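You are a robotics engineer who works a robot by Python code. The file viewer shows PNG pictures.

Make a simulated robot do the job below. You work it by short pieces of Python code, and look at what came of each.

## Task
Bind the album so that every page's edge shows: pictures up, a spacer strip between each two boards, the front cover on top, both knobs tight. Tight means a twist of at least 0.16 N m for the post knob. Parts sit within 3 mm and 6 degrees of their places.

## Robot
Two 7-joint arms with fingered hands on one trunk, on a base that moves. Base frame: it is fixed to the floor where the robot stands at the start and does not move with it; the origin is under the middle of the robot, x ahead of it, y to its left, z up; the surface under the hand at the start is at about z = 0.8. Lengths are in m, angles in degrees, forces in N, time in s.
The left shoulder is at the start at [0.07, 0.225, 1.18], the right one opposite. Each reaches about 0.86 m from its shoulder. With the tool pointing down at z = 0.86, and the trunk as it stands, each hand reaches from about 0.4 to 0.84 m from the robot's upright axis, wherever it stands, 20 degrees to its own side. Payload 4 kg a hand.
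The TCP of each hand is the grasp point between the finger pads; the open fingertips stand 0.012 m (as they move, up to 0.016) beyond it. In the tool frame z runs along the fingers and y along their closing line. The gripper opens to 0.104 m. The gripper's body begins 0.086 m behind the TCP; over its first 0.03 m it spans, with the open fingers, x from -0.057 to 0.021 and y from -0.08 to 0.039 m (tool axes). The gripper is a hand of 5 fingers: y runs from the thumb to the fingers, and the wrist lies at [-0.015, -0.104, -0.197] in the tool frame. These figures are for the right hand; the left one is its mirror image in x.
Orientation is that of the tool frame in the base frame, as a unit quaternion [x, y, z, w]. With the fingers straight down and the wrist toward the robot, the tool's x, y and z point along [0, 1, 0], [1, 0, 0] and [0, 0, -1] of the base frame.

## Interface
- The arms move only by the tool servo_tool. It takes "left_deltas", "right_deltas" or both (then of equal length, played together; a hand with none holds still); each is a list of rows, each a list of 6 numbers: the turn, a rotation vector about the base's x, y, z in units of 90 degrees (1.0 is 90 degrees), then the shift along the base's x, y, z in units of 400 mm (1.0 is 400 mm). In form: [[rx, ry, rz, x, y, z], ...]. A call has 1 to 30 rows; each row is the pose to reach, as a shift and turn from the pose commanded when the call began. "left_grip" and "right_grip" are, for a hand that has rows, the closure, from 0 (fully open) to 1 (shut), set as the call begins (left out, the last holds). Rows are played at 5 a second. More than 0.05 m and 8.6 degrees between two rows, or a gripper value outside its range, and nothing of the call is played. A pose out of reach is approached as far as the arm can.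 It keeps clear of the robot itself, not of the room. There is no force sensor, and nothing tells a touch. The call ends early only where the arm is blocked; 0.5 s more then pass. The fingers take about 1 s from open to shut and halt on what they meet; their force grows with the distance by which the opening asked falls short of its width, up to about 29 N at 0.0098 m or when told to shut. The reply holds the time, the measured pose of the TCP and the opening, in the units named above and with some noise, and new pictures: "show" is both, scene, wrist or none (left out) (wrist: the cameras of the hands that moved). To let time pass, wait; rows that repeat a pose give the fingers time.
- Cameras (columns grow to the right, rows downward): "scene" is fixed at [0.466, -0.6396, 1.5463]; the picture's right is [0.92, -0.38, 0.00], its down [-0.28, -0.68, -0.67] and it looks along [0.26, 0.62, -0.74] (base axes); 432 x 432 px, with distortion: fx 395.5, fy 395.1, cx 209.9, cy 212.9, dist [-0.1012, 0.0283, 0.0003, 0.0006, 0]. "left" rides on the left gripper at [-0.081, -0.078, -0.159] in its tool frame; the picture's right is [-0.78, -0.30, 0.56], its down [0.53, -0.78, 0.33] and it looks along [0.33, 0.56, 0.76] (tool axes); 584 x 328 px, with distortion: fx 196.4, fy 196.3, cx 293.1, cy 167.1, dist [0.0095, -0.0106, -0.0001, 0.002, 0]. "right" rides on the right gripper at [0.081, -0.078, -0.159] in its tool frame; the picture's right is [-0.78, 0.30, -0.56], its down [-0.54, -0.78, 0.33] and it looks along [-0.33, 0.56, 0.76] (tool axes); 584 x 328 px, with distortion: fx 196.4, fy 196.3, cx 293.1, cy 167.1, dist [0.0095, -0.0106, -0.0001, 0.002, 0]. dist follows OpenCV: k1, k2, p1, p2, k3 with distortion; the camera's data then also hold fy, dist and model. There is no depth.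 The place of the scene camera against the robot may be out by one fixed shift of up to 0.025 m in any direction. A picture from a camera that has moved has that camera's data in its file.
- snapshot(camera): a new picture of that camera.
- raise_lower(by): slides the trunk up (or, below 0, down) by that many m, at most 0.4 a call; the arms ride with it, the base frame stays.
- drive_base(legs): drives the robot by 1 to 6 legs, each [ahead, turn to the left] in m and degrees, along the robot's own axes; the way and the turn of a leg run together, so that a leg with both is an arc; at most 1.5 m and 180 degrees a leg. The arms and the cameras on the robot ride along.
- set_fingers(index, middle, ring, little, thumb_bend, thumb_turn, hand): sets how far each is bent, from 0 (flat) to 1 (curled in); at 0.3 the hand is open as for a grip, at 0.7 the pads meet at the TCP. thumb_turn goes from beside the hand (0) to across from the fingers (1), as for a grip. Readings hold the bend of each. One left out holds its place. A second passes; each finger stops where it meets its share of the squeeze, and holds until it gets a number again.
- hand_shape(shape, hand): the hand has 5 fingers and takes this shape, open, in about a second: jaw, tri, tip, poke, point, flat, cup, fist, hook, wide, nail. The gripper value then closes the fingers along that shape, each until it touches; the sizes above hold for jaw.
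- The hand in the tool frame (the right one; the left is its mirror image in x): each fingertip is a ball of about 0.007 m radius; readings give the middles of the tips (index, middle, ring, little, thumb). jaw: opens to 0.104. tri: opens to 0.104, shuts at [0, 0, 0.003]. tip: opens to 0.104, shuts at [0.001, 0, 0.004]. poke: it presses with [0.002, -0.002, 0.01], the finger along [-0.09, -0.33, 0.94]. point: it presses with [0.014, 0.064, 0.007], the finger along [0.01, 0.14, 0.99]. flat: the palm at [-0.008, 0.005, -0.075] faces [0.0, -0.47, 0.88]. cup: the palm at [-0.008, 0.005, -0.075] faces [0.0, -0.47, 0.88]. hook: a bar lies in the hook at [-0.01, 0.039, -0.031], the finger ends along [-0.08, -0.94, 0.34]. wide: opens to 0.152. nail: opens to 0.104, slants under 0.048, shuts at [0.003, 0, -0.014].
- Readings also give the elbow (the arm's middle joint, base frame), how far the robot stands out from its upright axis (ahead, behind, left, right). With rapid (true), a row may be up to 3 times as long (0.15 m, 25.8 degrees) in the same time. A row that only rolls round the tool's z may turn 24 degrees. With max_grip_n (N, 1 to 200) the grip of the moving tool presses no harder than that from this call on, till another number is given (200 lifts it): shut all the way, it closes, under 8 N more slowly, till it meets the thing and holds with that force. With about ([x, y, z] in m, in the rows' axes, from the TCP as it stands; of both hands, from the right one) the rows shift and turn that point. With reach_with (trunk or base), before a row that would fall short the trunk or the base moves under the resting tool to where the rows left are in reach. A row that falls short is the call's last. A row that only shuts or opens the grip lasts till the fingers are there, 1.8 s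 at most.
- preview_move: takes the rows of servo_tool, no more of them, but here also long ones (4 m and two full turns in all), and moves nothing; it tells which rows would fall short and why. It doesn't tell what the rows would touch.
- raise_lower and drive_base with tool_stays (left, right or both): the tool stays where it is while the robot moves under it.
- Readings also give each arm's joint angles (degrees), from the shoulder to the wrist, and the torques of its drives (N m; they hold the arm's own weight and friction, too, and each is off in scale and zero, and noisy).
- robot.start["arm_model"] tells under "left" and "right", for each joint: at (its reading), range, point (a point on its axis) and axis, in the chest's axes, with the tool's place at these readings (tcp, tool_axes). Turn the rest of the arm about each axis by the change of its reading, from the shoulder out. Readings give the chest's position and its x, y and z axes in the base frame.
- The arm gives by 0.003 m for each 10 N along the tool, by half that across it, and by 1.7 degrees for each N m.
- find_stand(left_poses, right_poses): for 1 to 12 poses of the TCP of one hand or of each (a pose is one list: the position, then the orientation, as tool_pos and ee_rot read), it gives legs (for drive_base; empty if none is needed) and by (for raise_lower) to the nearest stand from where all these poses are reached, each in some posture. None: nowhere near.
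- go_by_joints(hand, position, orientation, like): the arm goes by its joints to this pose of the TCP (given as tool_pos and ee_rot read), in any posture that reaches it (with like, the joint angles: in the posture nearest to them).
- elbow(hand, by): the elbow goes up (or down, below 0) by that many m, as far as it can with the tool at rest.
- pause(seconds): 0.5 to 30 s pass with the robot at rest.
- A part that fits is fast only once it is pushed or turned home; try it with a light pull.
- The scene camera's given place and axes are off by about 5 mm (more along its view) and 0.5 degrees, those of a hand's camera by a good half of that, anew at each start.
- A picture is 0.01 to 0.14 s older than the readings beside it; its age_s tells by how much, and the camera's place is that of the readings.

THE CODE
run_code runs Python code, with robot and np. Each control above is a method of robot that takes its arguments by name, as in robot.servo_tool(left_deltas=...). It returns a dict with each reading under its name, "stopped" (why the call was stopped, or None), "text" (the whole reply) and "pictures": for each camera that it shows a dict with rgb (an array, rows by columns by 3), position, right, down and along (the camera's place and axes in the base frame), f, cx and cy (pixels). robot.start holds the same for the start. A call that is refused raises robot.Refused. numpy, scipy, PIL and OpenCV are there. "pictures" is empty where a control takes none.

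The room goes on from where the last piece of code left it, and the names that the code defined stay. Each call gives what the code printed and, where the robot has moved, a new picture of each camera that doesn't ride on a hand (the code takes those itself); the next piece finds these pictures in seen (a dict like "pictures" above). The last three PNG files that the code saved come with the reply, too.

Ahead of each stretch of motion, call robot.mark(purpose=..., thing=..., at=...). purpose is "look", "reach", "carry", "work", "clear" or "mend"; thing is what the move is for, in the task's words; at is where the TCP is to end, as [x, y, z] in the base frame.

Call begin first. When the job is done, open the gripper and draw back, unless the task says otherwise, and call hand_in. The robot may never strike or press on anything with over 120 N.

Request:
begin()

```text
The code runs in /workdir/runs/start0.
t: 0.0
left_tool_pos: [0.6059, 0.0853, 1.072]
left_ee_rot: [0.707, 0.707, 0.0, -0.001]
left_grip_width: 0.1037
left_shape: jaw
left_bend: [0.3, 0.3, 0.3, 0.3, 0.3, 0.97]
left_fingertips: [[-0.0061, 0.0578, 0.0034], [0.011, 0.0594, 0.0035], [0.0273, 0.0599, 0.0002], [0.0432, 0.0572, -0.0197], [0.0001, -0.0588, 0.0023]]
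left_joint angles: [84.2, 27.4, -66.4, 96.4, 53.1, -94.3, 59.7]
left_joint torques: [17.69, -0.86, 5.6, -0.17, -0.88, 0.67, 0.25]
left_elbow: [0.3738, 0.3598, 1.1578]
right_tool_pos: [0.5556, -0.2816, 1.1175]
right_ee_rot: [0.707, 0.707, 0.0, 0.0]
right_grip_width: 0.1037
right_shape: jaw
right_bend: [0.3, 0.3, 0.3, 0.3, 0.3, 0.97]
right_fingertips: [[0.0057, 0.057, 0.0026], [-0.0112, 0.0589, 0.0036], [-0.0281, 0.0584, 0.0001], [-0.0429, 0.0573, -0.0188], [0.0002, -0.0587, 0.0011]]
right_joint angles: [72.6, 52.1, -41.0, 107.5, -118.5, 99.8, -140.9]
right_joint torques: [14.66, 2.44, 6.48, 0.84, -0.49, -0.7, 0.07]
right_elbow: [0.2775, -0.477, 1.1286]
trunk travel left (down, up): [-0.675, 0.265]
robot x, y, heading: [-0.0047, -0.0045, -0.1]
stands out: [0.681, 0.27, 0.435, 0.558]
chest position: [0.0, -0.0005, 1.1796]
chest axes: [[1.0, 0.0, -0.0002], [0.0, 1.0, 0.0001], [0.0002, -0.0001, 1.0]]
at 0 s; pictures: scene
```

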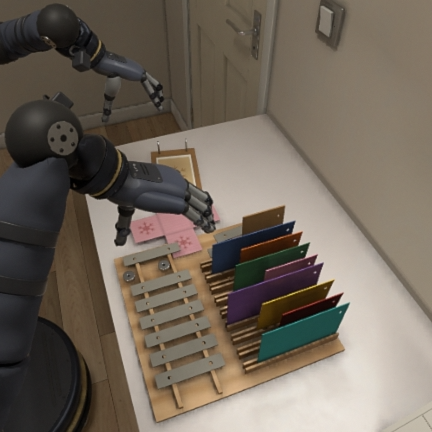

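```python
from PIL import Image
import cv2, json
print(robot.start.keys())
for k,v in robot.start.items():
    if k not in('pictures',): print(k, v if k!='text' else '')
def save(p,name,s=1,crop=None):
    im=p['rgb'] if isinstance(p,dict) else p
    if crop: im=im[crop[1]:crop[3],crop[0]:crop[2]]
    im=cv2.resize(np.ascontiguousarray(im),None,fx=s,fy=s,interpolation=cv2.INTER_CUBIC)
    Image.fromarray(im).save(name)
P={}
for c in ['scene','left','right']:
    r=robot.snapshot(camera=c)
    P[c]=r['pictures'][c]
    print({k:v for k,v in P[c].items() if k!='rgb'})
save(P['scene'],'s.png',3)
save(P['left'],'l.png',2.5)
save(P['right'],'r.png',2.5)
```

```text
dict_keys(['stopped', 'text', 't', 'left_tool_pos', 'left_ee_rot', 'left_grip_width', 'left_shape', 'left_bend', 'left_fingertips', 'left_joint angles', 'left_joint torques', 'left_elbow', 'right_tool_pos', 'right_ee_rot', 'right_grip_width', 'right_shape', 'right_bend', 'right_fingertips', 'right_joint angles', 'right_joint torques', 'right_elbow', 'trunk travel left (down, up)', 'robot x, y, heading', 'stands out', 'chest position', 'chest axes', 'pictures', 'arm_model'])
stopped None
text 
t 0.0
left_tool_pos [0.6059, 0.0853, 1.072]
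left_ee_rot [0.707, 0.707, 0.0, -0.001]
left_grip_width 0.1037
left_shape jaw
left_bend [0.3, 0.3, 0.3, 0.3, 0.3, 0.97]
left_fingertips [[-0.0061, 0.0578, 0.0034], [0.011, 0.0594, 0.0035], [0.0273, 0.0599, 0.0002], [0.0432, 0.0572, -0.0197], [0.0001, -0.0588, 0.0023]]
left_joint angles [84.2, 27.4, -66.4, 96.4, 53.1, -94.3, 59.7]
left_joint torques [17.69, -0.86, 5.6, -0.17, -0.88, 0.67, 0.25]
left_elbow [0.3738, 0.3598, 1.1578]
right_tool_pos [0.5556, -0.2816, 1.1175]
right_ee_rot [0.707, 0.707, 0.0, 0.0]
right_grip_width 0.1037
right_shape jaw
right_bend [0.3, 0.3, 0.3, 0.3, 0.3, 0.97]
right_fingertips [[0.0057, 0.057, 0.0026], [-0.0112, 0.0589, 0.0036], [-0.0281, 0.0584, 0.0001], [-0.0429, 0.0573, -0.0188], [0.0002, -0.0587, 0.0011]]
right_joint angles [72.6, 52.1, -41.0, 107.5, -118.5, 99.8, -140.9]
right_joint torques [14.66, 2.44, 6.48, 0.84, -0.49, -0.7, 0.07]
right_elbow [0.2775, -0.477, 1.1286]
trunk travel left (down, up) [-0.675, 0.265]
robot x, y, heading [-0.0047, -0.0045, -0.1]
stands out [0.681, 0.27, 0.435, 0.558]
chest position [0.0, -0.0005, 1.1796]
chest axes [[1.0, 0.0, -0.0002], [0.0, 1.0, 0.0001], [0.0002, -0.0001, 1.0]]
arm_model {'left': {'at': [84.21, 27.36, -66.41, 96.45, 53.14, -94.33, 59.67], 'range': [[-66.0, 170.0], [-23.0, 147.0], [-147.0, 147.0], [2.0, 144.0], [-164.0, 164.0], [-115.0, 115.0], [-172.0, 172.0]], 'point': [[0.0698, 0.1551, 0.0001], [0.0698, 0.2251, 0.0001], [0.1572, 0.2706, -0.0088], [0.3705, 0.3605, -0.0223], [0.4246, 0.2824, 0.0128], [0.4999, 0.1011, 0.0894], [0.5329, 0.1011, 0.0455]], 'axis': [[0.0, -1.0, 0.0001], [0.1006, 0.0001, 0.9949], [-0.8836, -0.4596, 0.0894], [0.0908, -0.3555, -0.9303], [-0.3572, 0.8603, -0.3637], [-0.6892, -0.5055, -0.519], [-0.6016, 0.0001, 0.7988]], 'slides': [False, False, False, False, False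, False, False], 'tcp': [0.6042, 0.086, -0.1078], 'tool_axes': [[-0.0004, 1.0, -0.0004], [1.0, 0.0004, -0.0003], [-0.0003, -0.0004, -1.0]]}, 'right': {'at': [72.64, 52.06, -40.95, 107.52, -118.5, 99.76, -140.92], 'range': [[-66.0, 170.0], [-23.0, 147.0], [-147.0, 147.0], [2.0, 144.0], [-164.0, 164.0], [-115.0, 115.0], [-172.0, 172.0]], 'point': [[0.0698, -0.1549, 0.0001], [0.0698, -0.2249, 0.0001], [0.1279, -0.303, -0.018], [0.2778, -0.4771, -0.049], [0.3438, -0.4281, 0.01], [0.451, -0.297, 0.1355], [0.4841, -0.297, 0.0916]], 'axis': [[0.0, -1.0, 0.0001], [-0.2982, -0.0001, -0.9545], [0.5868, -0.7887, -0.1833], [-0.3731, -0.4643, 0.8033], [0.5087, 0.6217, 0.5956], [-0.5038, 0.7759, -0.3796], [0.6018, 0.0, -0.7986]], 'slides': [False, False, False, False, False, False, False], 'tcp': [0.5554, -0.282, -0.0617], 'tool_axes': [[-0.0003, 1.0, -0.0003], [1.0, 0.0003, 0.0], [0.0, -0.0003, -1.0]]}}
{'position': array([ 0.466 , -0.6396,  1.5463]), 'right': array([ 0.9235, -0.3835,  0.    ]), 'down': array([-0.2837, -0.6832, -0.6729]), 'along': array([ 0.258 ,  0.6214, -0.7398]), 'f': 395.5, 'cx': 209.9, 'cy': 212.9, 'fy': 395.1, 'dist': array([-0.1012,  0.0283,  0.0003,  0.0006,  0.    ]), 'model': 'radial', 'age_s': 0.062}
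{'position': array([0.5267, 0.0043, 1.2309]), 'right': array([-0.2966, -0.7761, -0.5565]), 'down': array([-0.777,  0.535, -0.332]), 'along': array([ 0.5553,  0.334 , -0.7616]), 'f': 196.4, 'cx': 293.1, 'cy': 167.1, 'fy': 196.3, 'dist': array([ 0.0095, -0.0106, -0.0001,  0.002 ,  0.    ]), 'model': 'radial', 'age_s': 0.032}
{'position': array([ 0.4779, -0.2018,  1.2758]), 'right': array([ 0.2965, -0.7766,  0.5558]), 'down': array([-0.777 , -0.5346, -0.3324]), 'along': array([ 0.5553, -0.3333, -0.7619]), 'f': 196.4, 'cx': 293.1, 'cy': 167.1, 'fy': 196.3, 'dist': array([ 0.0095, -0.0106, -0.0001,  0.002 ,  0.    ]), 'model': 'radial', 'age_s': 0.024}
at 0 s; pictures: s.png, l.png, r.png
```

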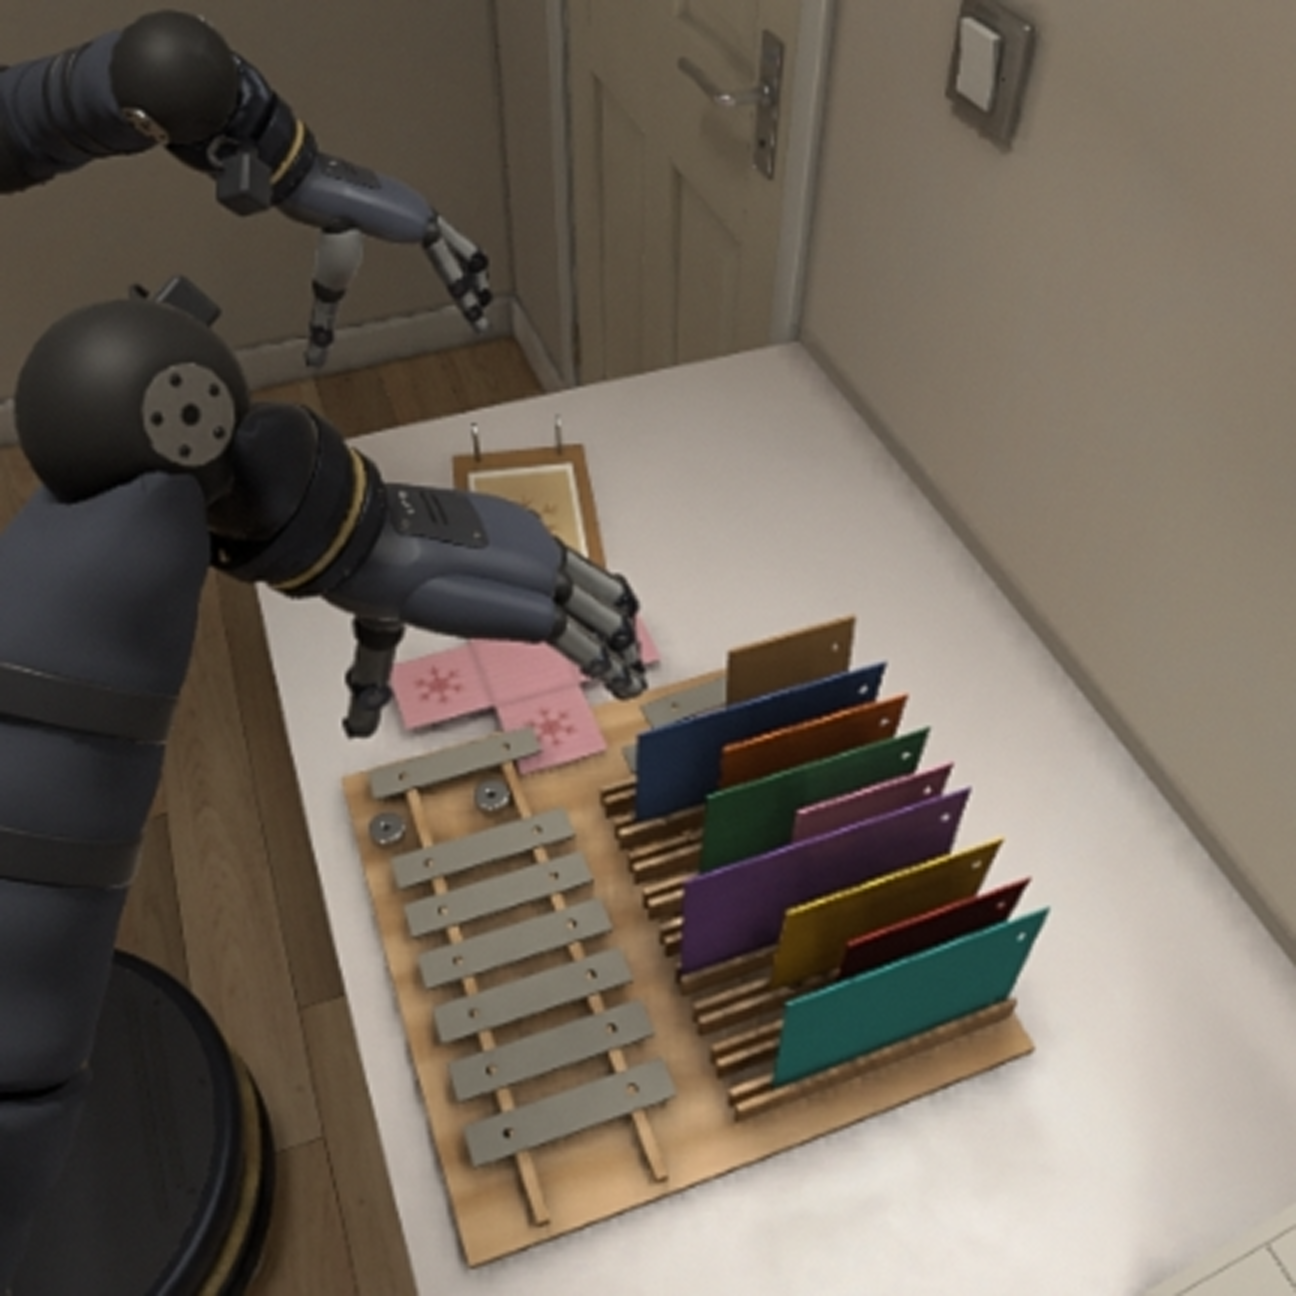

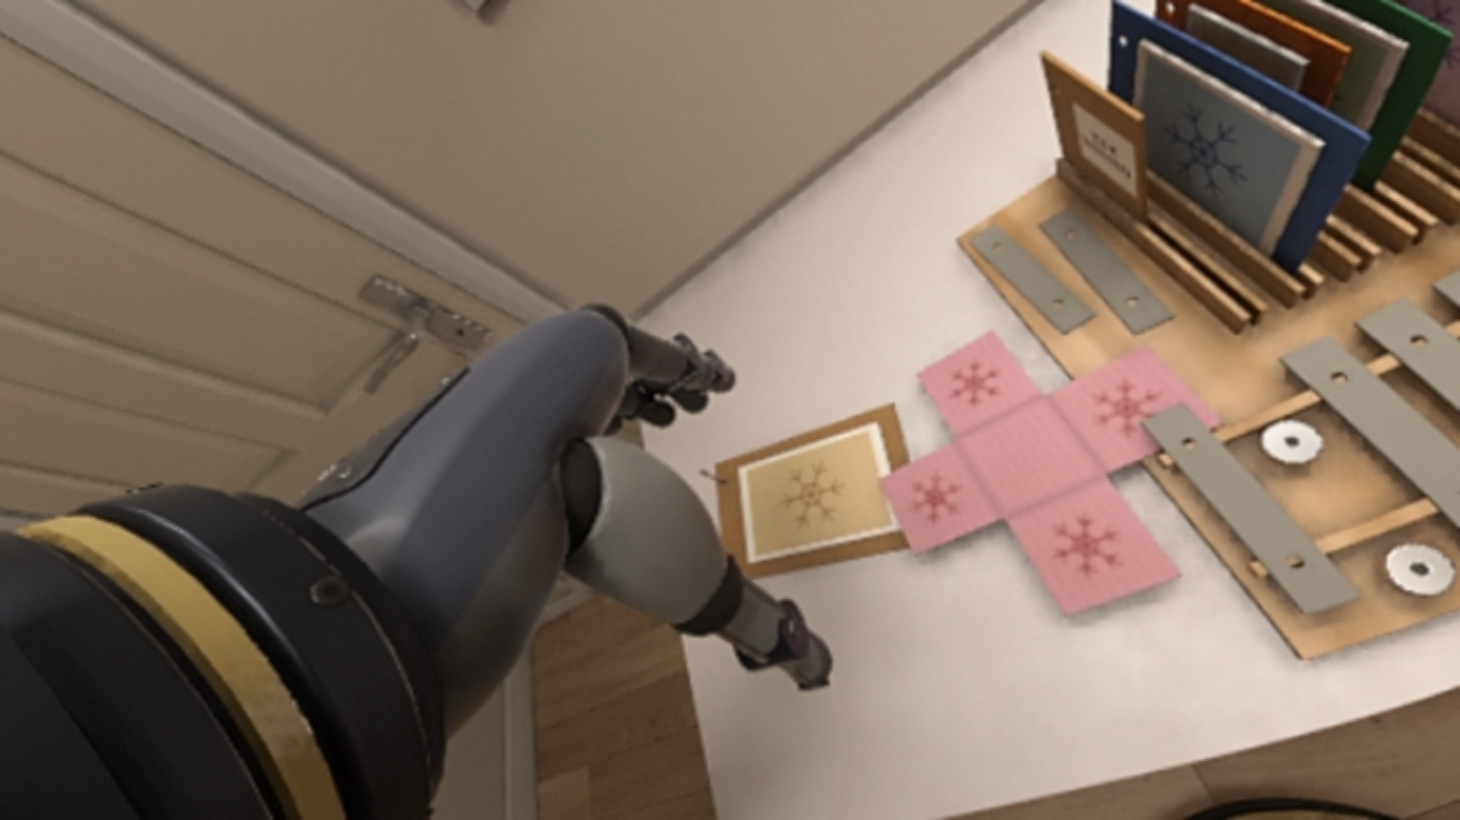

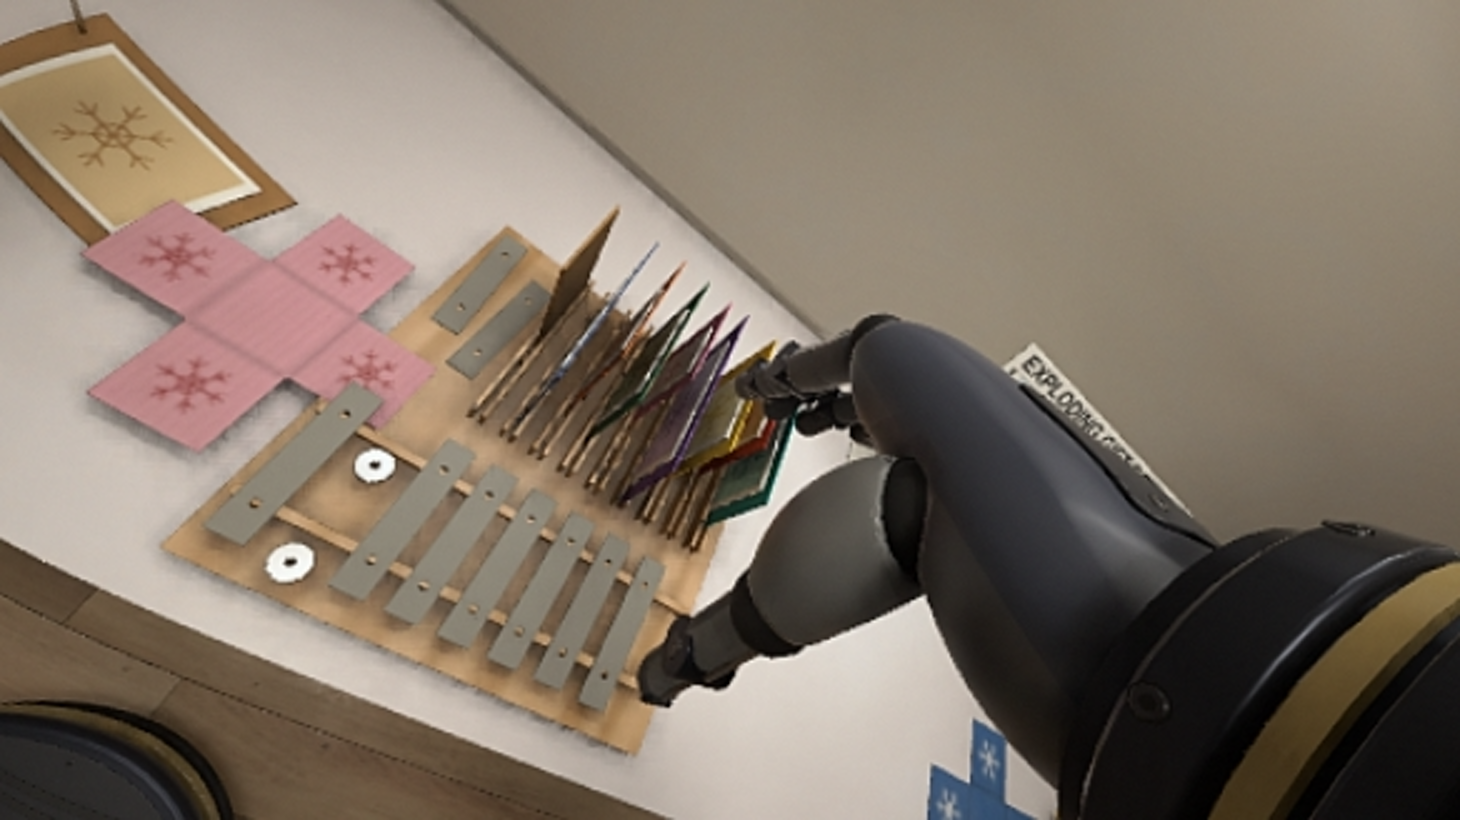

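```python
from scipy.spatial.transform import Rotation as Rot
np.set_printoptions(precision=4,suppress=True,linewidth=160)
def Kof(p): return np.array([[p['f'],0,p['cx']],[0,p.get('fy',p['f']),p['cy']],[0,0,1.]])
def Rof(p):
    R=np.array([p['right'],p['down'],p['along']],float)
    u,s,vt=np.linalg.svd(R); return u@vt
def proj(p,X):
    X=np.atleast_2d(np.array(X,float)); c=(X-p['position'])@Rof(p).T
    x=c[:,0]/c[:,2];y=c[:,1]/c[:,2];k1,k2,p1,p2,k3=p['dist'];r2=x*x+y*y
    d=1+k1*r2+k2*r2*r2+k3*r2**3
    xd=x*d+2*p1*x*y+p2*(r2+2*x*x); yd=y*d+p1*(r2+2*y*y)+2*p2*x*y
    return np.stack([p['f']*xd+p['cx'],p['fy']*yd+p['cy']],1)
def ray(p,uv):
    uv=np.atleast_2d(np.array(uv,float))
    n=cv2.undistortPointsIter(uv.reshape(-1,1,2),Kof(p),np.array(p['dist'],float),None,None,(3,50,1e-9)).reshape(-1,2)
    d=np.c_[n,np.ones(len(n))]@Rof(p)
    return d/np.linalg.norm(d,axis=1)[:,None]
def onz(p,uv,z):
    d=ray(p,uv); t=(z-p['position'][2])/d[:,2]
    return p['position']+d*t[:,None]
def tri(obs):
    A=np.zeros((3,3));b=np.zeros(3)
    for p,uv in obs:
        d=ray(p,uv)[0];M=np.eye(3)-np.outer(d,d);A+=M;b+=M@p['position']
    X=np.linalg.solve(A,b)
    return X,[np.round(proj(p,X)[0]-uv,2) for p,uv in obs]
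def avgshot(c,n=8):
    ps=[robot.snapshot(camera=c)['pictures'][c] for i in range(n)]
    p=dict(ps[-1]); p['rgb']=np.clip(np.mean([q['rgb'].astype(float) for q in ps],0)+.5,0,255).astype(np.uint8)
    for k in ['position','right','down','along']: p[k]=np.mean([q[k] for q in ps],0)
    return p
def zoom(p,name,box,s=6,pts=None,grid=10,gam=1.0):
    x0,y0,x1,y1=box
    im=p['rgb']
    M=np.array([[s,0,-x0*s],[0,s,-y0*s]],float)
    o=cv2.warpAffine(im,M,(int((x1-x0)*s),int((y1-y0)*s)),flags=cv2.INTER_CUBIC)
    if gam!=1: o=(255*(o/255.)**gam).astype(np.uint8)
    o=np.ascontiguousarray(o)
    if grid:
        for x in range(int(np.ceil(x0/grid)*grid),int(x1),grid):
            cv2.line(o,(int((x-x0)*s),0),(int((x-x0)*s),8),(0,255,255),1); cv2.putText(o,str(x),(int((x-x0)*s)-10,20),0,.38,(0,255,255),1)
        for y in range(int(np.ceil(y0/grid)*grid),int(y1),grid):
            cv2.line(o,(0,int((y-y0)*s)),(8,int((y-y0)*s)),(0,255,255),1); cv2.putText(o,str(y),(10,int((y-y0)*s)+4),0,.38,(0,255,255),1)
    if pts is not None:
        for u,v in pts:
            if np.isfinite(u) and abs(u)<1e4 and abs(v)<1e4: cv2.circle(o,(int(round((u-x0)*s)),int(round((v-y0)*s))),2,(255,0,0),-1)
    if name: Image.fromarray(o).save(name)
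    return o
def plane_view(p,O,ex,ey,w,h,res=0.0005):
    # image columns along ex, rows along ey
    a,b=np.meshgrid(np.arange(int(w/res))*res,np.arange(int(h/res))*res)
    X=np.array(O)+a.reshape(-1,1)*np.array(ex)+b.reshape(-1,1)*np.array(ey)
    uv=proj(p,X).reshape(a.shape+(2,)).astype(np.float32)
    c=((X-p['position'])@Rof(p).T); bad=(c[:,2]<0.01)|(np.hypot(c[:,0],c[:,1])>2.2*c[:,2])
    uv[bad.reshape(a.shape)]=-10
    return cv2.remap(p['rgb'],uv[...,0],uv[...,1],cv2.INTER_CUBIC)
def top(p,z,xr,yr,res=0.0005,name=None,step=0.02):
    o=np.ascontiguousarray(plane_view(p,[xr[1],yr[1],z],[0,-1,0],[-1,0,0],yr[1]-yr[0],xr[1]-xr[0],res))
    for y in np.arange(np.ceil(yr[0]/step)*step,yr[1],step):
        c=int(round((yr[1]-y)/res)); cv2.line(o,(c,0),(c,8),(0,255,255),1); cv2.putText(o,'%d'%round(y*1000),(c-12,20),0,.33,(0,255,255),1)
    for x in np.arange(np.ceil(xr[0]/step)*step,xr[1],step):
        c=int(round((xr[1]-x)/res)); cv2.line(o,(0,c),(8,c),(0,255,255),1); cv2.putText(o,'%d'%round(x*1000),(10,c+4),0,.33,(0,255,255),1)
    if name: Image.fromarray(o).save(name)
    return o
P0={c:avgshot(c) for c in ['scene','left','right']}
zoom(P0['scene'],'a.png',(100,190,360,430),5)
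zoom(P0['left'],'b.png',(340,0,584,270),5)
zoom(P0['right'],'c.png',(50,70,330,310),5)
print(robot.snapshot(camera='scene')['text'])
```

```text
taken
at 0 s; pictures: a.png, b.png, c.png
```

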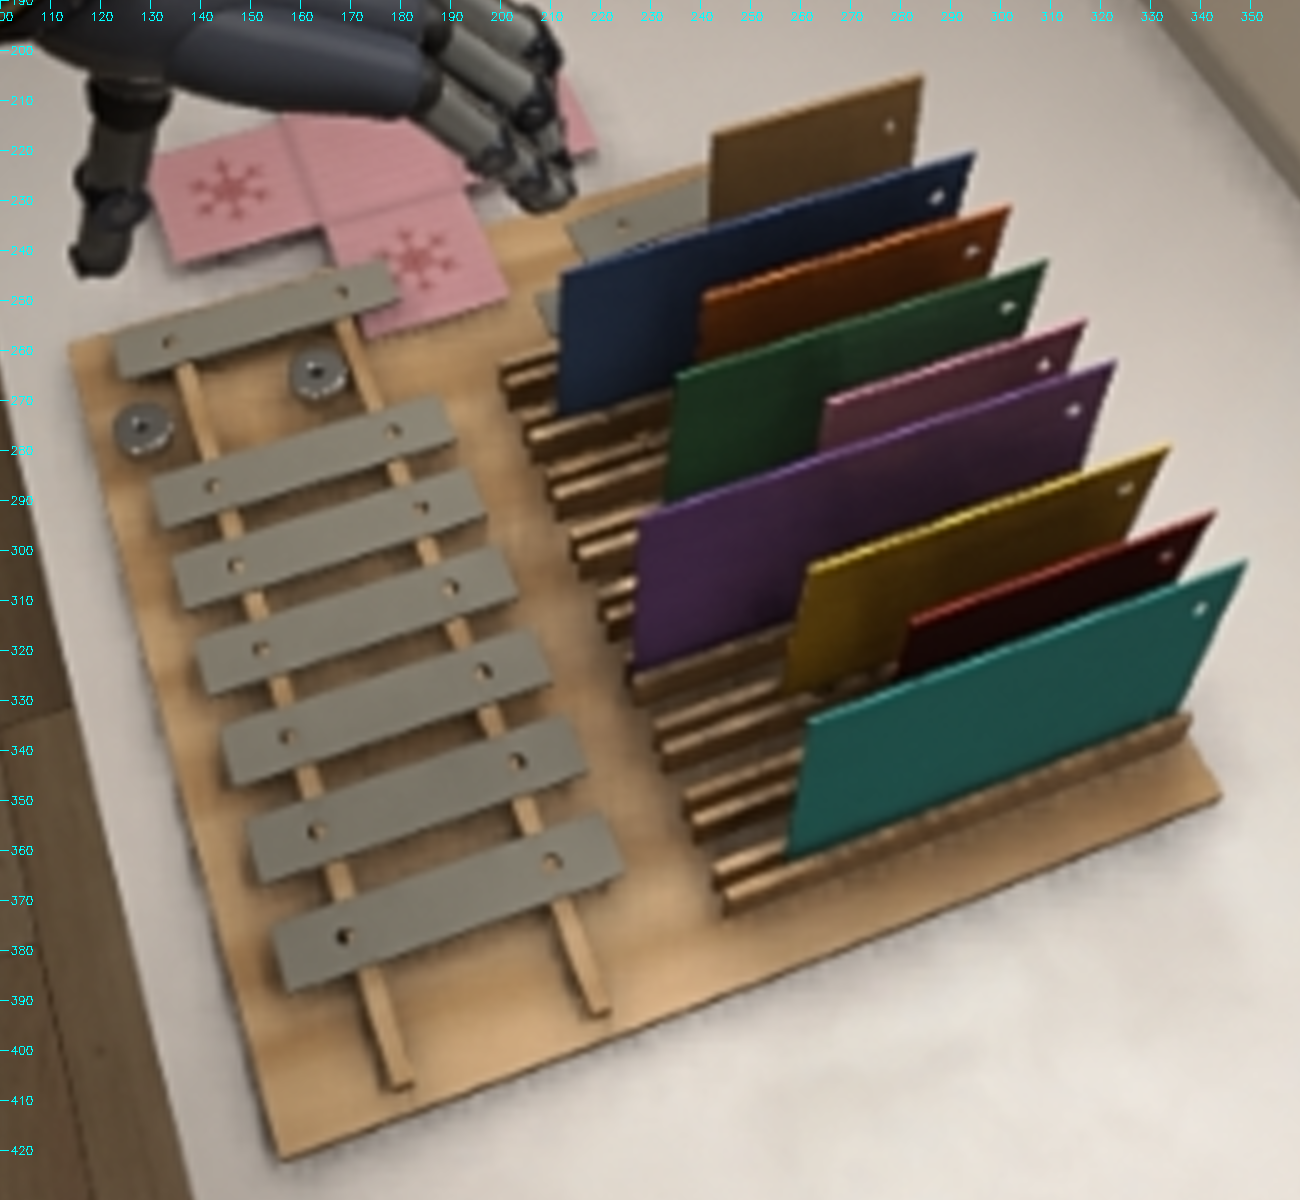

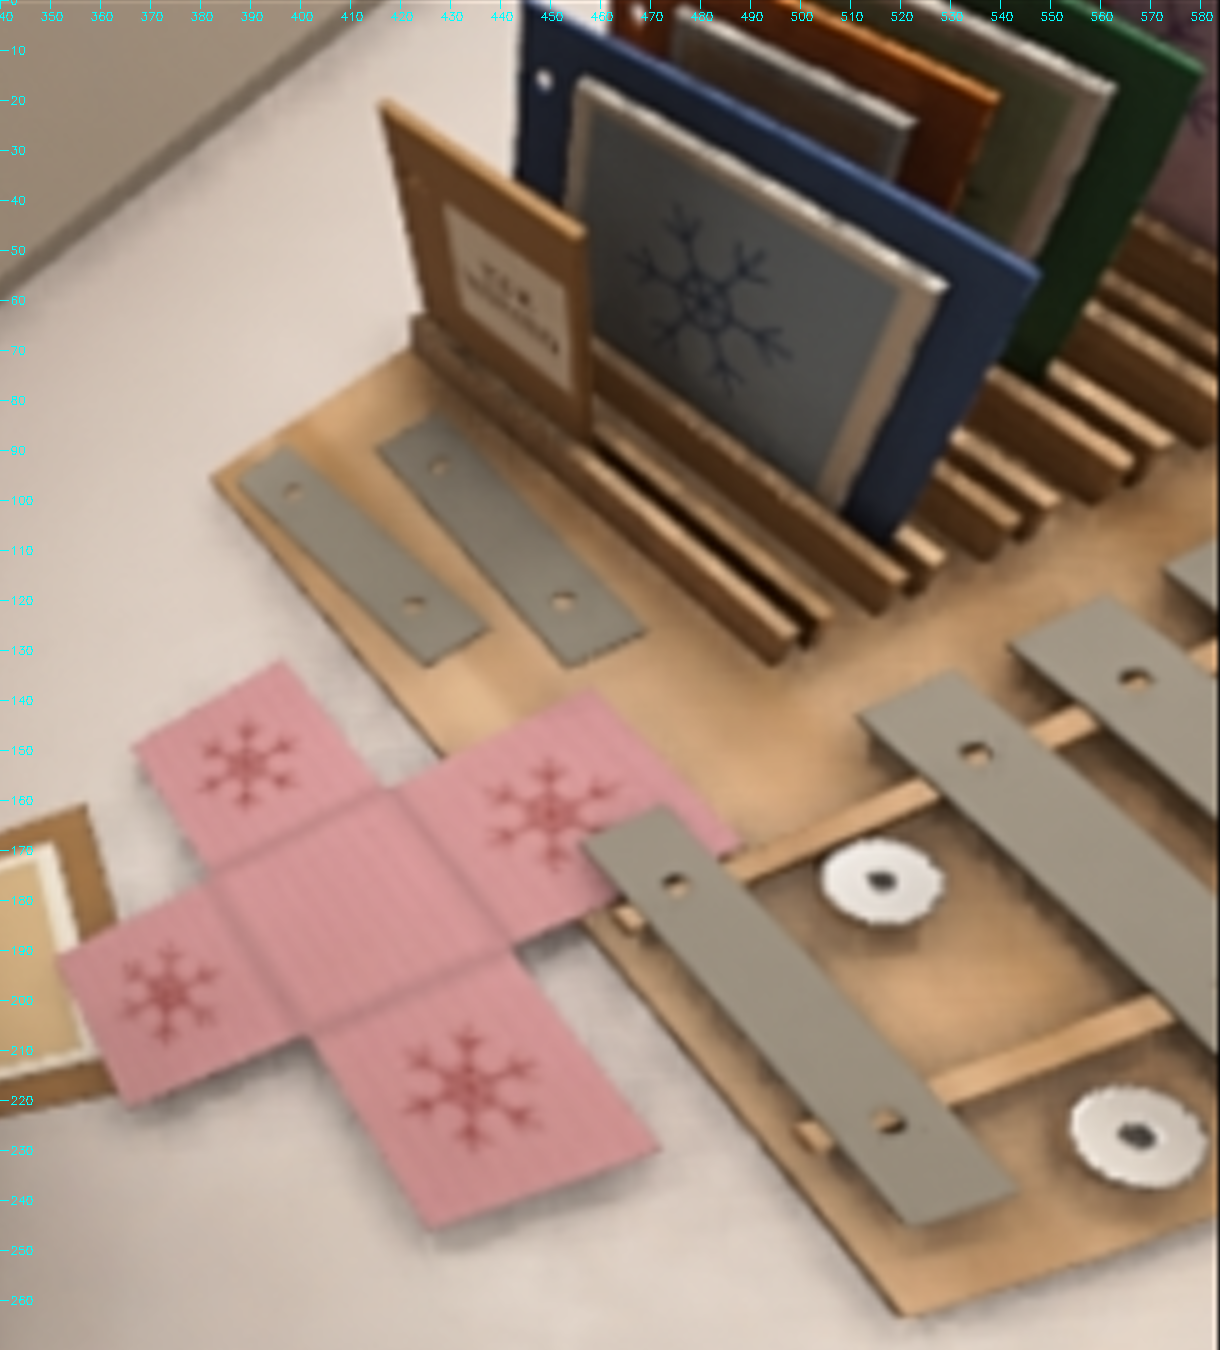

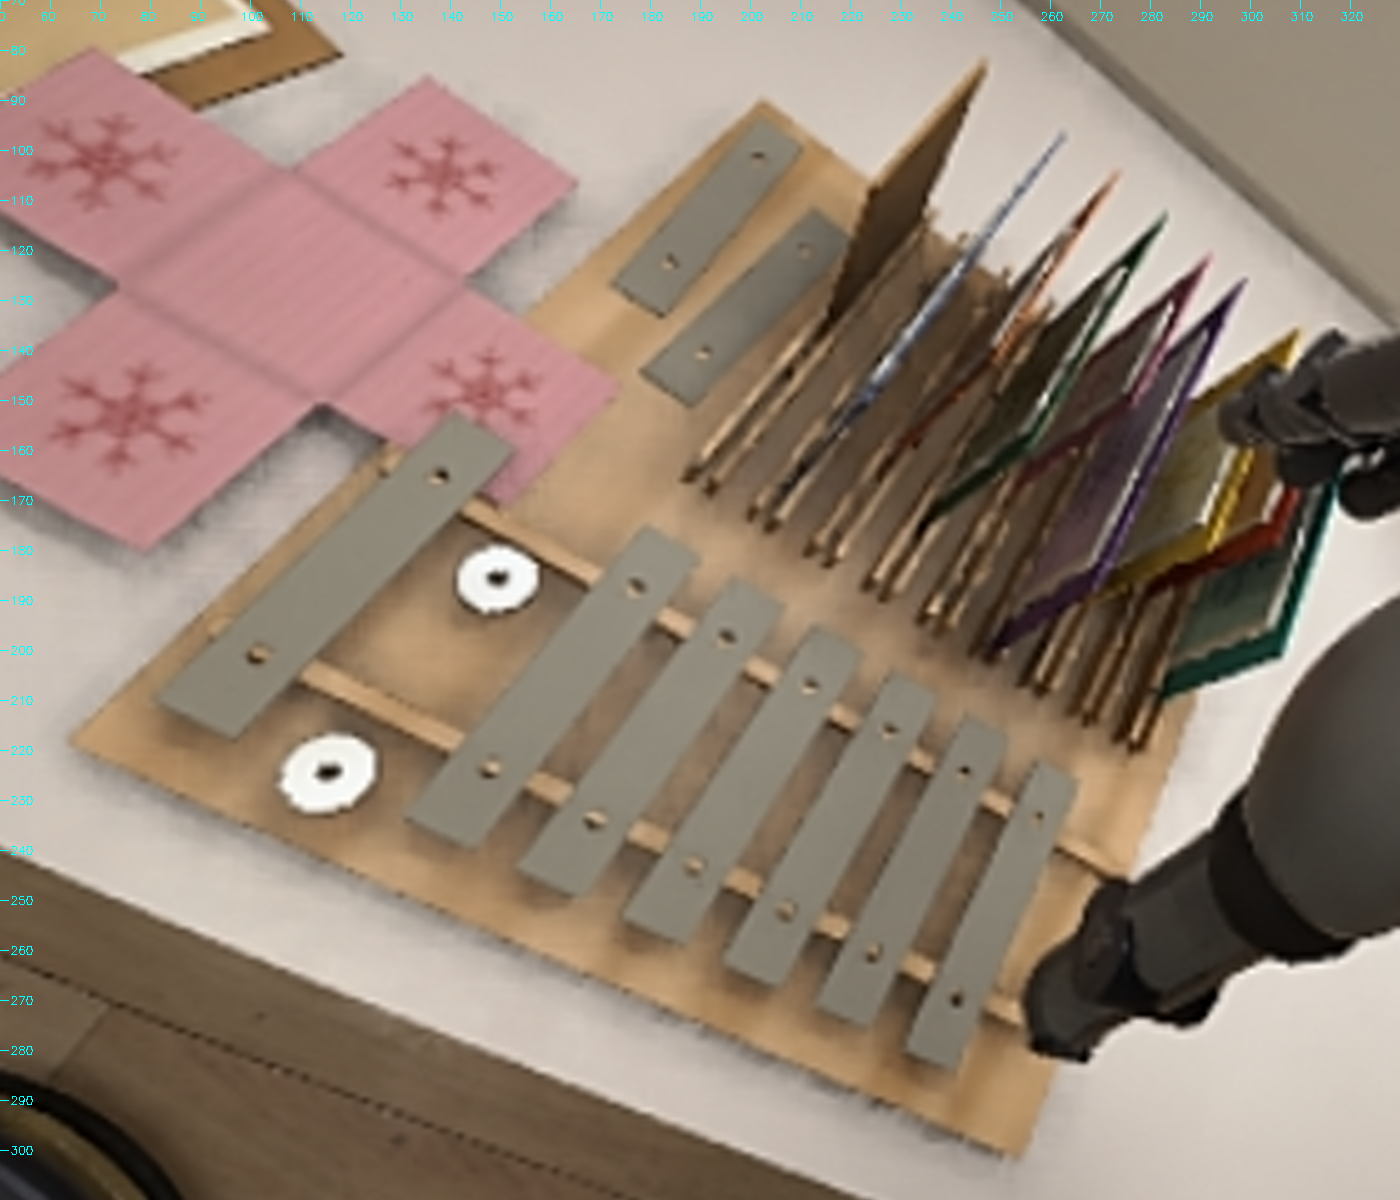

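```python
S,L,Rr=P0['scene'],P0['left'],P0['right']
obs={
'knobA':dict(scene=(128.6,275.4),left=(567.5,227),right=(115.8,224.4)),
'knobB':dict(scene=(163.3,264.3),left=(516.3,176),right=(149.5,185.6)),
's1n':dict(scene=(133.9,258.3),left=(517.7,224.3),right=(101.4,201)),
's1f':dict(scene=(168.6,248.3),left=(475,176.5),right=(137.6,165)),
's2f':dict(scene=(178.7,275.9),left=(535,150.4),right=(177.3,186.8)),
's3f':dict(scene=(184.2,291.2),left=(567,135.6),right=(195.5,197.1)),
'tNL':dict(scene=(113.8,258.5),left=(520,263),right=(64,218.3)),
'tFL':dict(left=(382,95.5),right=(202.4,89.6)),
'tNR':dict(scene=(156.3,421.5),right=(254,301.5)),
'f1n':dict(scene=(224.7,234.4),left=(423,120.6),right=(184.2,122.4)),
'f1f':dict(left=(398.5,98),right=(201.7,101.2)),
'f2n':dict(left=(452.6,120),right=(190.7,140.6)),
'f2f':dict(left=(427.7,93.2),right=(211,119.5)),
'covTF':dict(scene=(284.3,205),left=(416,20.3),right=(247,82)),
'covTN':dict(scene=(242.3,216.7),left=(456.6,46.3),right=(224,107.5)),
'bluTF':dict(scene=(294.7,220.5),right=(262.5,96.5)),
'bluTN':dict(scene=(212,244.6),left=(547.7,54.3)),
'bluH':dict(scene=(287.4,229.3),left=(448.7,15.7)),
}
for k,o in obs.items():
    X,e=tri([(P0[c],np.array(uv)) for c,uv in o.items()])
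    s=''
    if 'left' in o and 'right' in o:
        s=tri([(P0[c],np.array(o[c])) for c in('left','right')])
    print(k,X,e,'|',s)
a=top(L,0.8,(0.35,0.95),(-0.15,0.45),0.001);b=top(Rr,0.8,(0.35,0.95),(-0.45,0.45),0.001);c=top(S,0.8,(0.35,0.95),(-0.45,0.45),0.001)
Image.fromarray(a).save('a.png');Image.fromarray(b).save('b.png');Image.fromarray(c).save('c.png')
```

```text
knobA [ 0.4938 -0.1374  0.8326] [array([ 3.9 , -2.61]), array([1.65, 6.1 ]), array([2.1 , 3.16])] | (array([ 0.4988, -0.1348,  0.8478]), [array([1.45, 2.17]), array([ 1.59, -1.35])])
knobB [ 0.5716 -0.1391  0.8362] [array([ 3.49, -3.06]), array([1.76, 4.79]), array([1.65, 2.84])] | (array([ 0.574 , -0.1364,  0.8502]), [array([1.04, 1.53]), array([ 1.06, -0.97])])
s1n [ 0.5167 -0.0982  0.8337] [array([ 3.82, -2.7 ]), array([2.02, 5.87]), array([2.17, 3.12])] | (array([ 0.521 , -0.0968,  0.8484]), [array([1.39, 2.2 ]), array([ 1.78, -1.36])])
s1f [ 0.5953 -0.1015  0.8365] [array([ 2.88, -3.02]), array([1.4 , 4.21]), array([2.04, 2.72])] | (array([ 0.5965, -0.0997,  0.8511]), [array([0.92, 1.48]), array([ 1.12, -0.97])])
s2f [ 0.5924 -0.1791  0.8351] [array([ 3.28, -3.26]), array([0.93, 4.12]), array([1.39, 3.04])] | (array([ 0.5937, -0.1749,  0.8504]), [array([0.62, 0.89]), array([ 0.55, -0.55])])
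s3f [ 0.5908 -0.2186  0.8338] [array([ 3.55, -3.34]), array([0.93, 4.26]), array([1.16, 3.03])] | (array([ 0.5924, -0.2132,  0.8489]), [array([0.57, 0.79]), array([ 0.44, -0.48])])
tNL [ 0.4747 -0.072   0.8195] [array([ 3.89, -2.16]), array([2.01, 6.35]), array([2.17, 3.02])] | (array([ 0.4803, -0.0718,  0.8336]), [array([1.49, 2.58]), array([ 2.26, -1.58])])
tFL [ 0.8312 -0.0866  0.8441] [array([0.16, 0.27]), array([ 0.17, -0.23])] | (array([ 0.8312, -0.0866,  0.8441]), [array([0.16, 0.27]), array([ 0.17, -0.23])])
tNR [ 0.4559 -0.4355  0.8028] [array([ 3.73, -1.45]), array([-1.27,  3.64])] | 
f1n [ 0.7283 -0.1087  0.8318] [array([ 1.71, -2.89]), array([0.76, 2.36]), array([1.31, 2.16])] | (array([ 0.7253, -0.1066,  0.8448]), [array([0.36, 0.6 ]), array([ 0.4 , -0.44])])
f1f [ 0.7973 -0.1041  0.8487] [array([0.2 , 0.33]), array([ 0.2 , -0.26])] | (array([ 0.7973, -0.1041,  0.8487]), [array([0.2 , 0.33]), array([ 0.2 , -0.26])])
f2n [ 0.6974 -0.1397  0.8419] [array([0.49, 0.79]), array([ 0.5 , -0.55])] | (array([ 0.6974, -0.1397,  0.8419]), [array([0.49, 0.79]), array([ 0.5 , -0.55])])
f2f [ 0.7696 -0.1448  0.8467] [array([0.17, 0.29]), array([ 0.17, -0.21])] | (array([ 0.7696, -0.1448,  0.8467]), [array([0.17, 0.29]), array([ 0.17, -0.21])])
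covTF [ 0.831  -0.1714  0.9511] [array([ 0.82, -3.05]), array([0.31, 2.28]), array([1.1 , 2.28])] | (array([ 0.8247, -0.1678,  0.9606]), [array([0.13, 0.22]), array([ 0.1 , -0.16])])
covTN [ 0.7363 -0.1675  0.9514] [array([ 1.35, -3.25]), array([1.01, 3.65]), array([1.68, 2.02])] | (array([ 0.7328, -0.164 ,  0.9608]), [array([0.73, 1.22]), array([ 0.6 , -0.82])])
bluTF [ 0.8338 -0.2128  0.9409] [array([ 0.97, -2.03]), array([-0.37,  2.05])] | 
bluTN [ 0.6537 -0.2122  0.9488] [array([ 2.85, -2.03]), array([5.13, 3.93])] | 
bluH [ 0.8172 -0.2182  0.9257] [array([ 1.53, -1.83]), array([2.36, 1.9 ])] |
at 0 s; pictures: a.png, b.png, c.png
```

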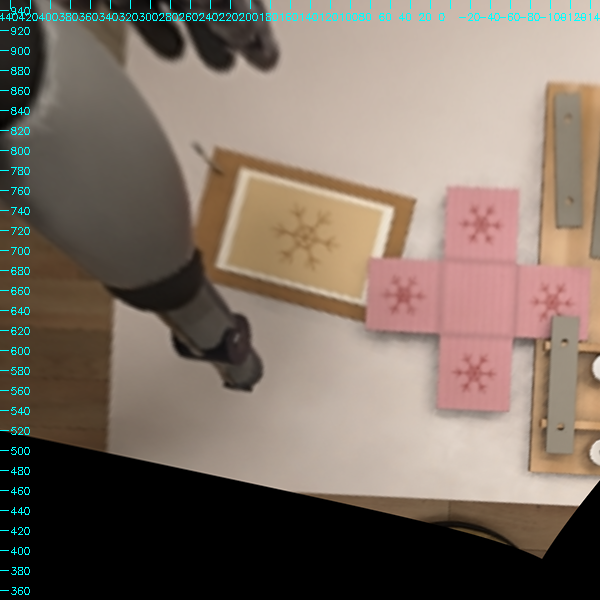

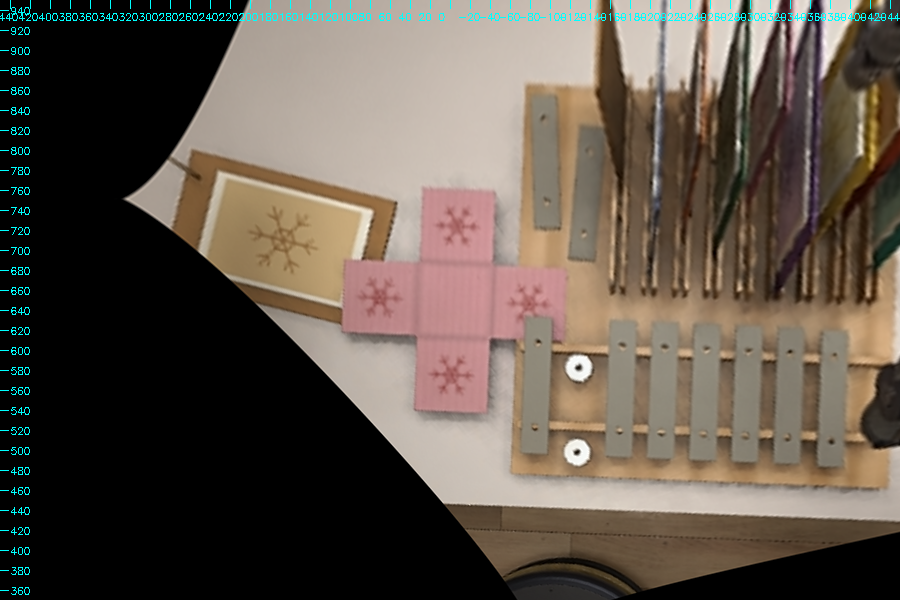

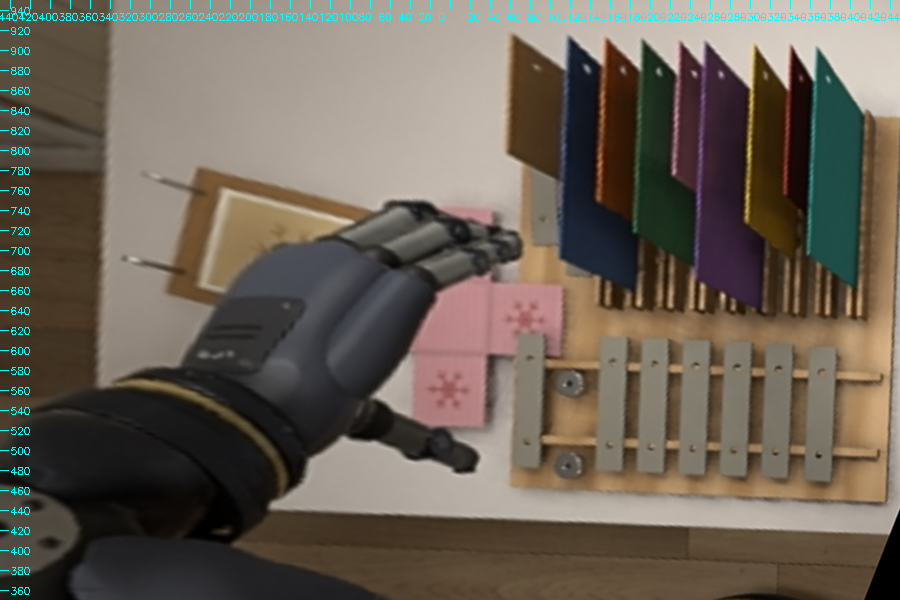

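```python
P0={c:avgshot(c,24) for c in ['scene','left','right']}
S,L,Rr=P0['scene'],P0['left'],P0['right']
a=zoom(S,None,(140,128,210,178),12)
b=zoom(L,None,(265,155,335,205),12)
c=zoom(Rr,None,(0,0,70,50),12)
d=zoom(Rr,None,(360,125,430,175),12)
Image.fromarray(np.vstack([np.hstack([a,b]),np.hstack([c,d])])).save('a.png')
zoom(S,'b.png',(60,20,230,260),5,gam=0.7)
zoom(Rr,'c.png',(220,100,400,300),6,gam=0.7)
print(robot.start['text'])
```

```text
t: 0.0
left_tool_pos: [0.6059, 0.0853, 1.072]
left_ee_rot: [0.707, 0.707, 0.0, -0.001]
left_grip_width: 0.1037
left_shape: jaw
left_bend: [0.3, 0.3, 0.3, 0.3, 0.3, 0.97]
left_fingertips: [[-0.0061, 0.0578, 0.0034], [0.011, 0.0594, 0.0035], [0.0273, 0.0599, 0.0002], [0.0432, 0.0572, -0.0197], [0.0001, -0.0588, 0.0023]]
left_joint angles: [84.2, 27.4, -66.4, 96.4, 53.1, -94.3, 59.7]
left_joint torques: [17.69, -0.86, 5.6, -0.17, -0.88, 0.67, 0.25]
left_elbow: [0.3738, 0.3598, 1.1578]
right_tool_pos: [0.5556, -0.2816, 1.1175]
right_ee_rot: [0.707, 0.707, 0.0, 0.0]
right_grip_width: 0.1037
right_shape: jaw
right_bend: [0.3, 0.3, 0.3, 0.3, 0.3, 0.97]
right_fingertips: [[0.0057, 0.057, 0.0026], [-0.0112, 0.0589, 0.0036], [-0.0281, 0.0584, 0.0001], [-0.0429, 0.0573, -0.0188], [0.0002, -0.0587, 0.0011]]
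right_joint angles: [72.6, 52.1, -41.0, 107.5, -118.5, 99.8, -140.9]
right_joint torques: [14.66, 2.44, 6.48, 0.84, -0.49, -0.7, 0.07]
right_elbow: [0.2775, -0.477, 1.1286]
trunk travel left (down, up): [-0.675, 0.265]
robot x, y, heading: [-0.0047, -0.0045, -0.1]
stands out: [0.681, 0.27, 0.435, 0.558]
chest position: [0.0, -0.0005, 1.1796]
chest axes: [[1.0, 0.0, -0.0002], [0.0, 1.0, 0.0001], [0.0002, -0.0001, 1.0]]
at 0 s; pictures: a.png, b.png, c.png
```

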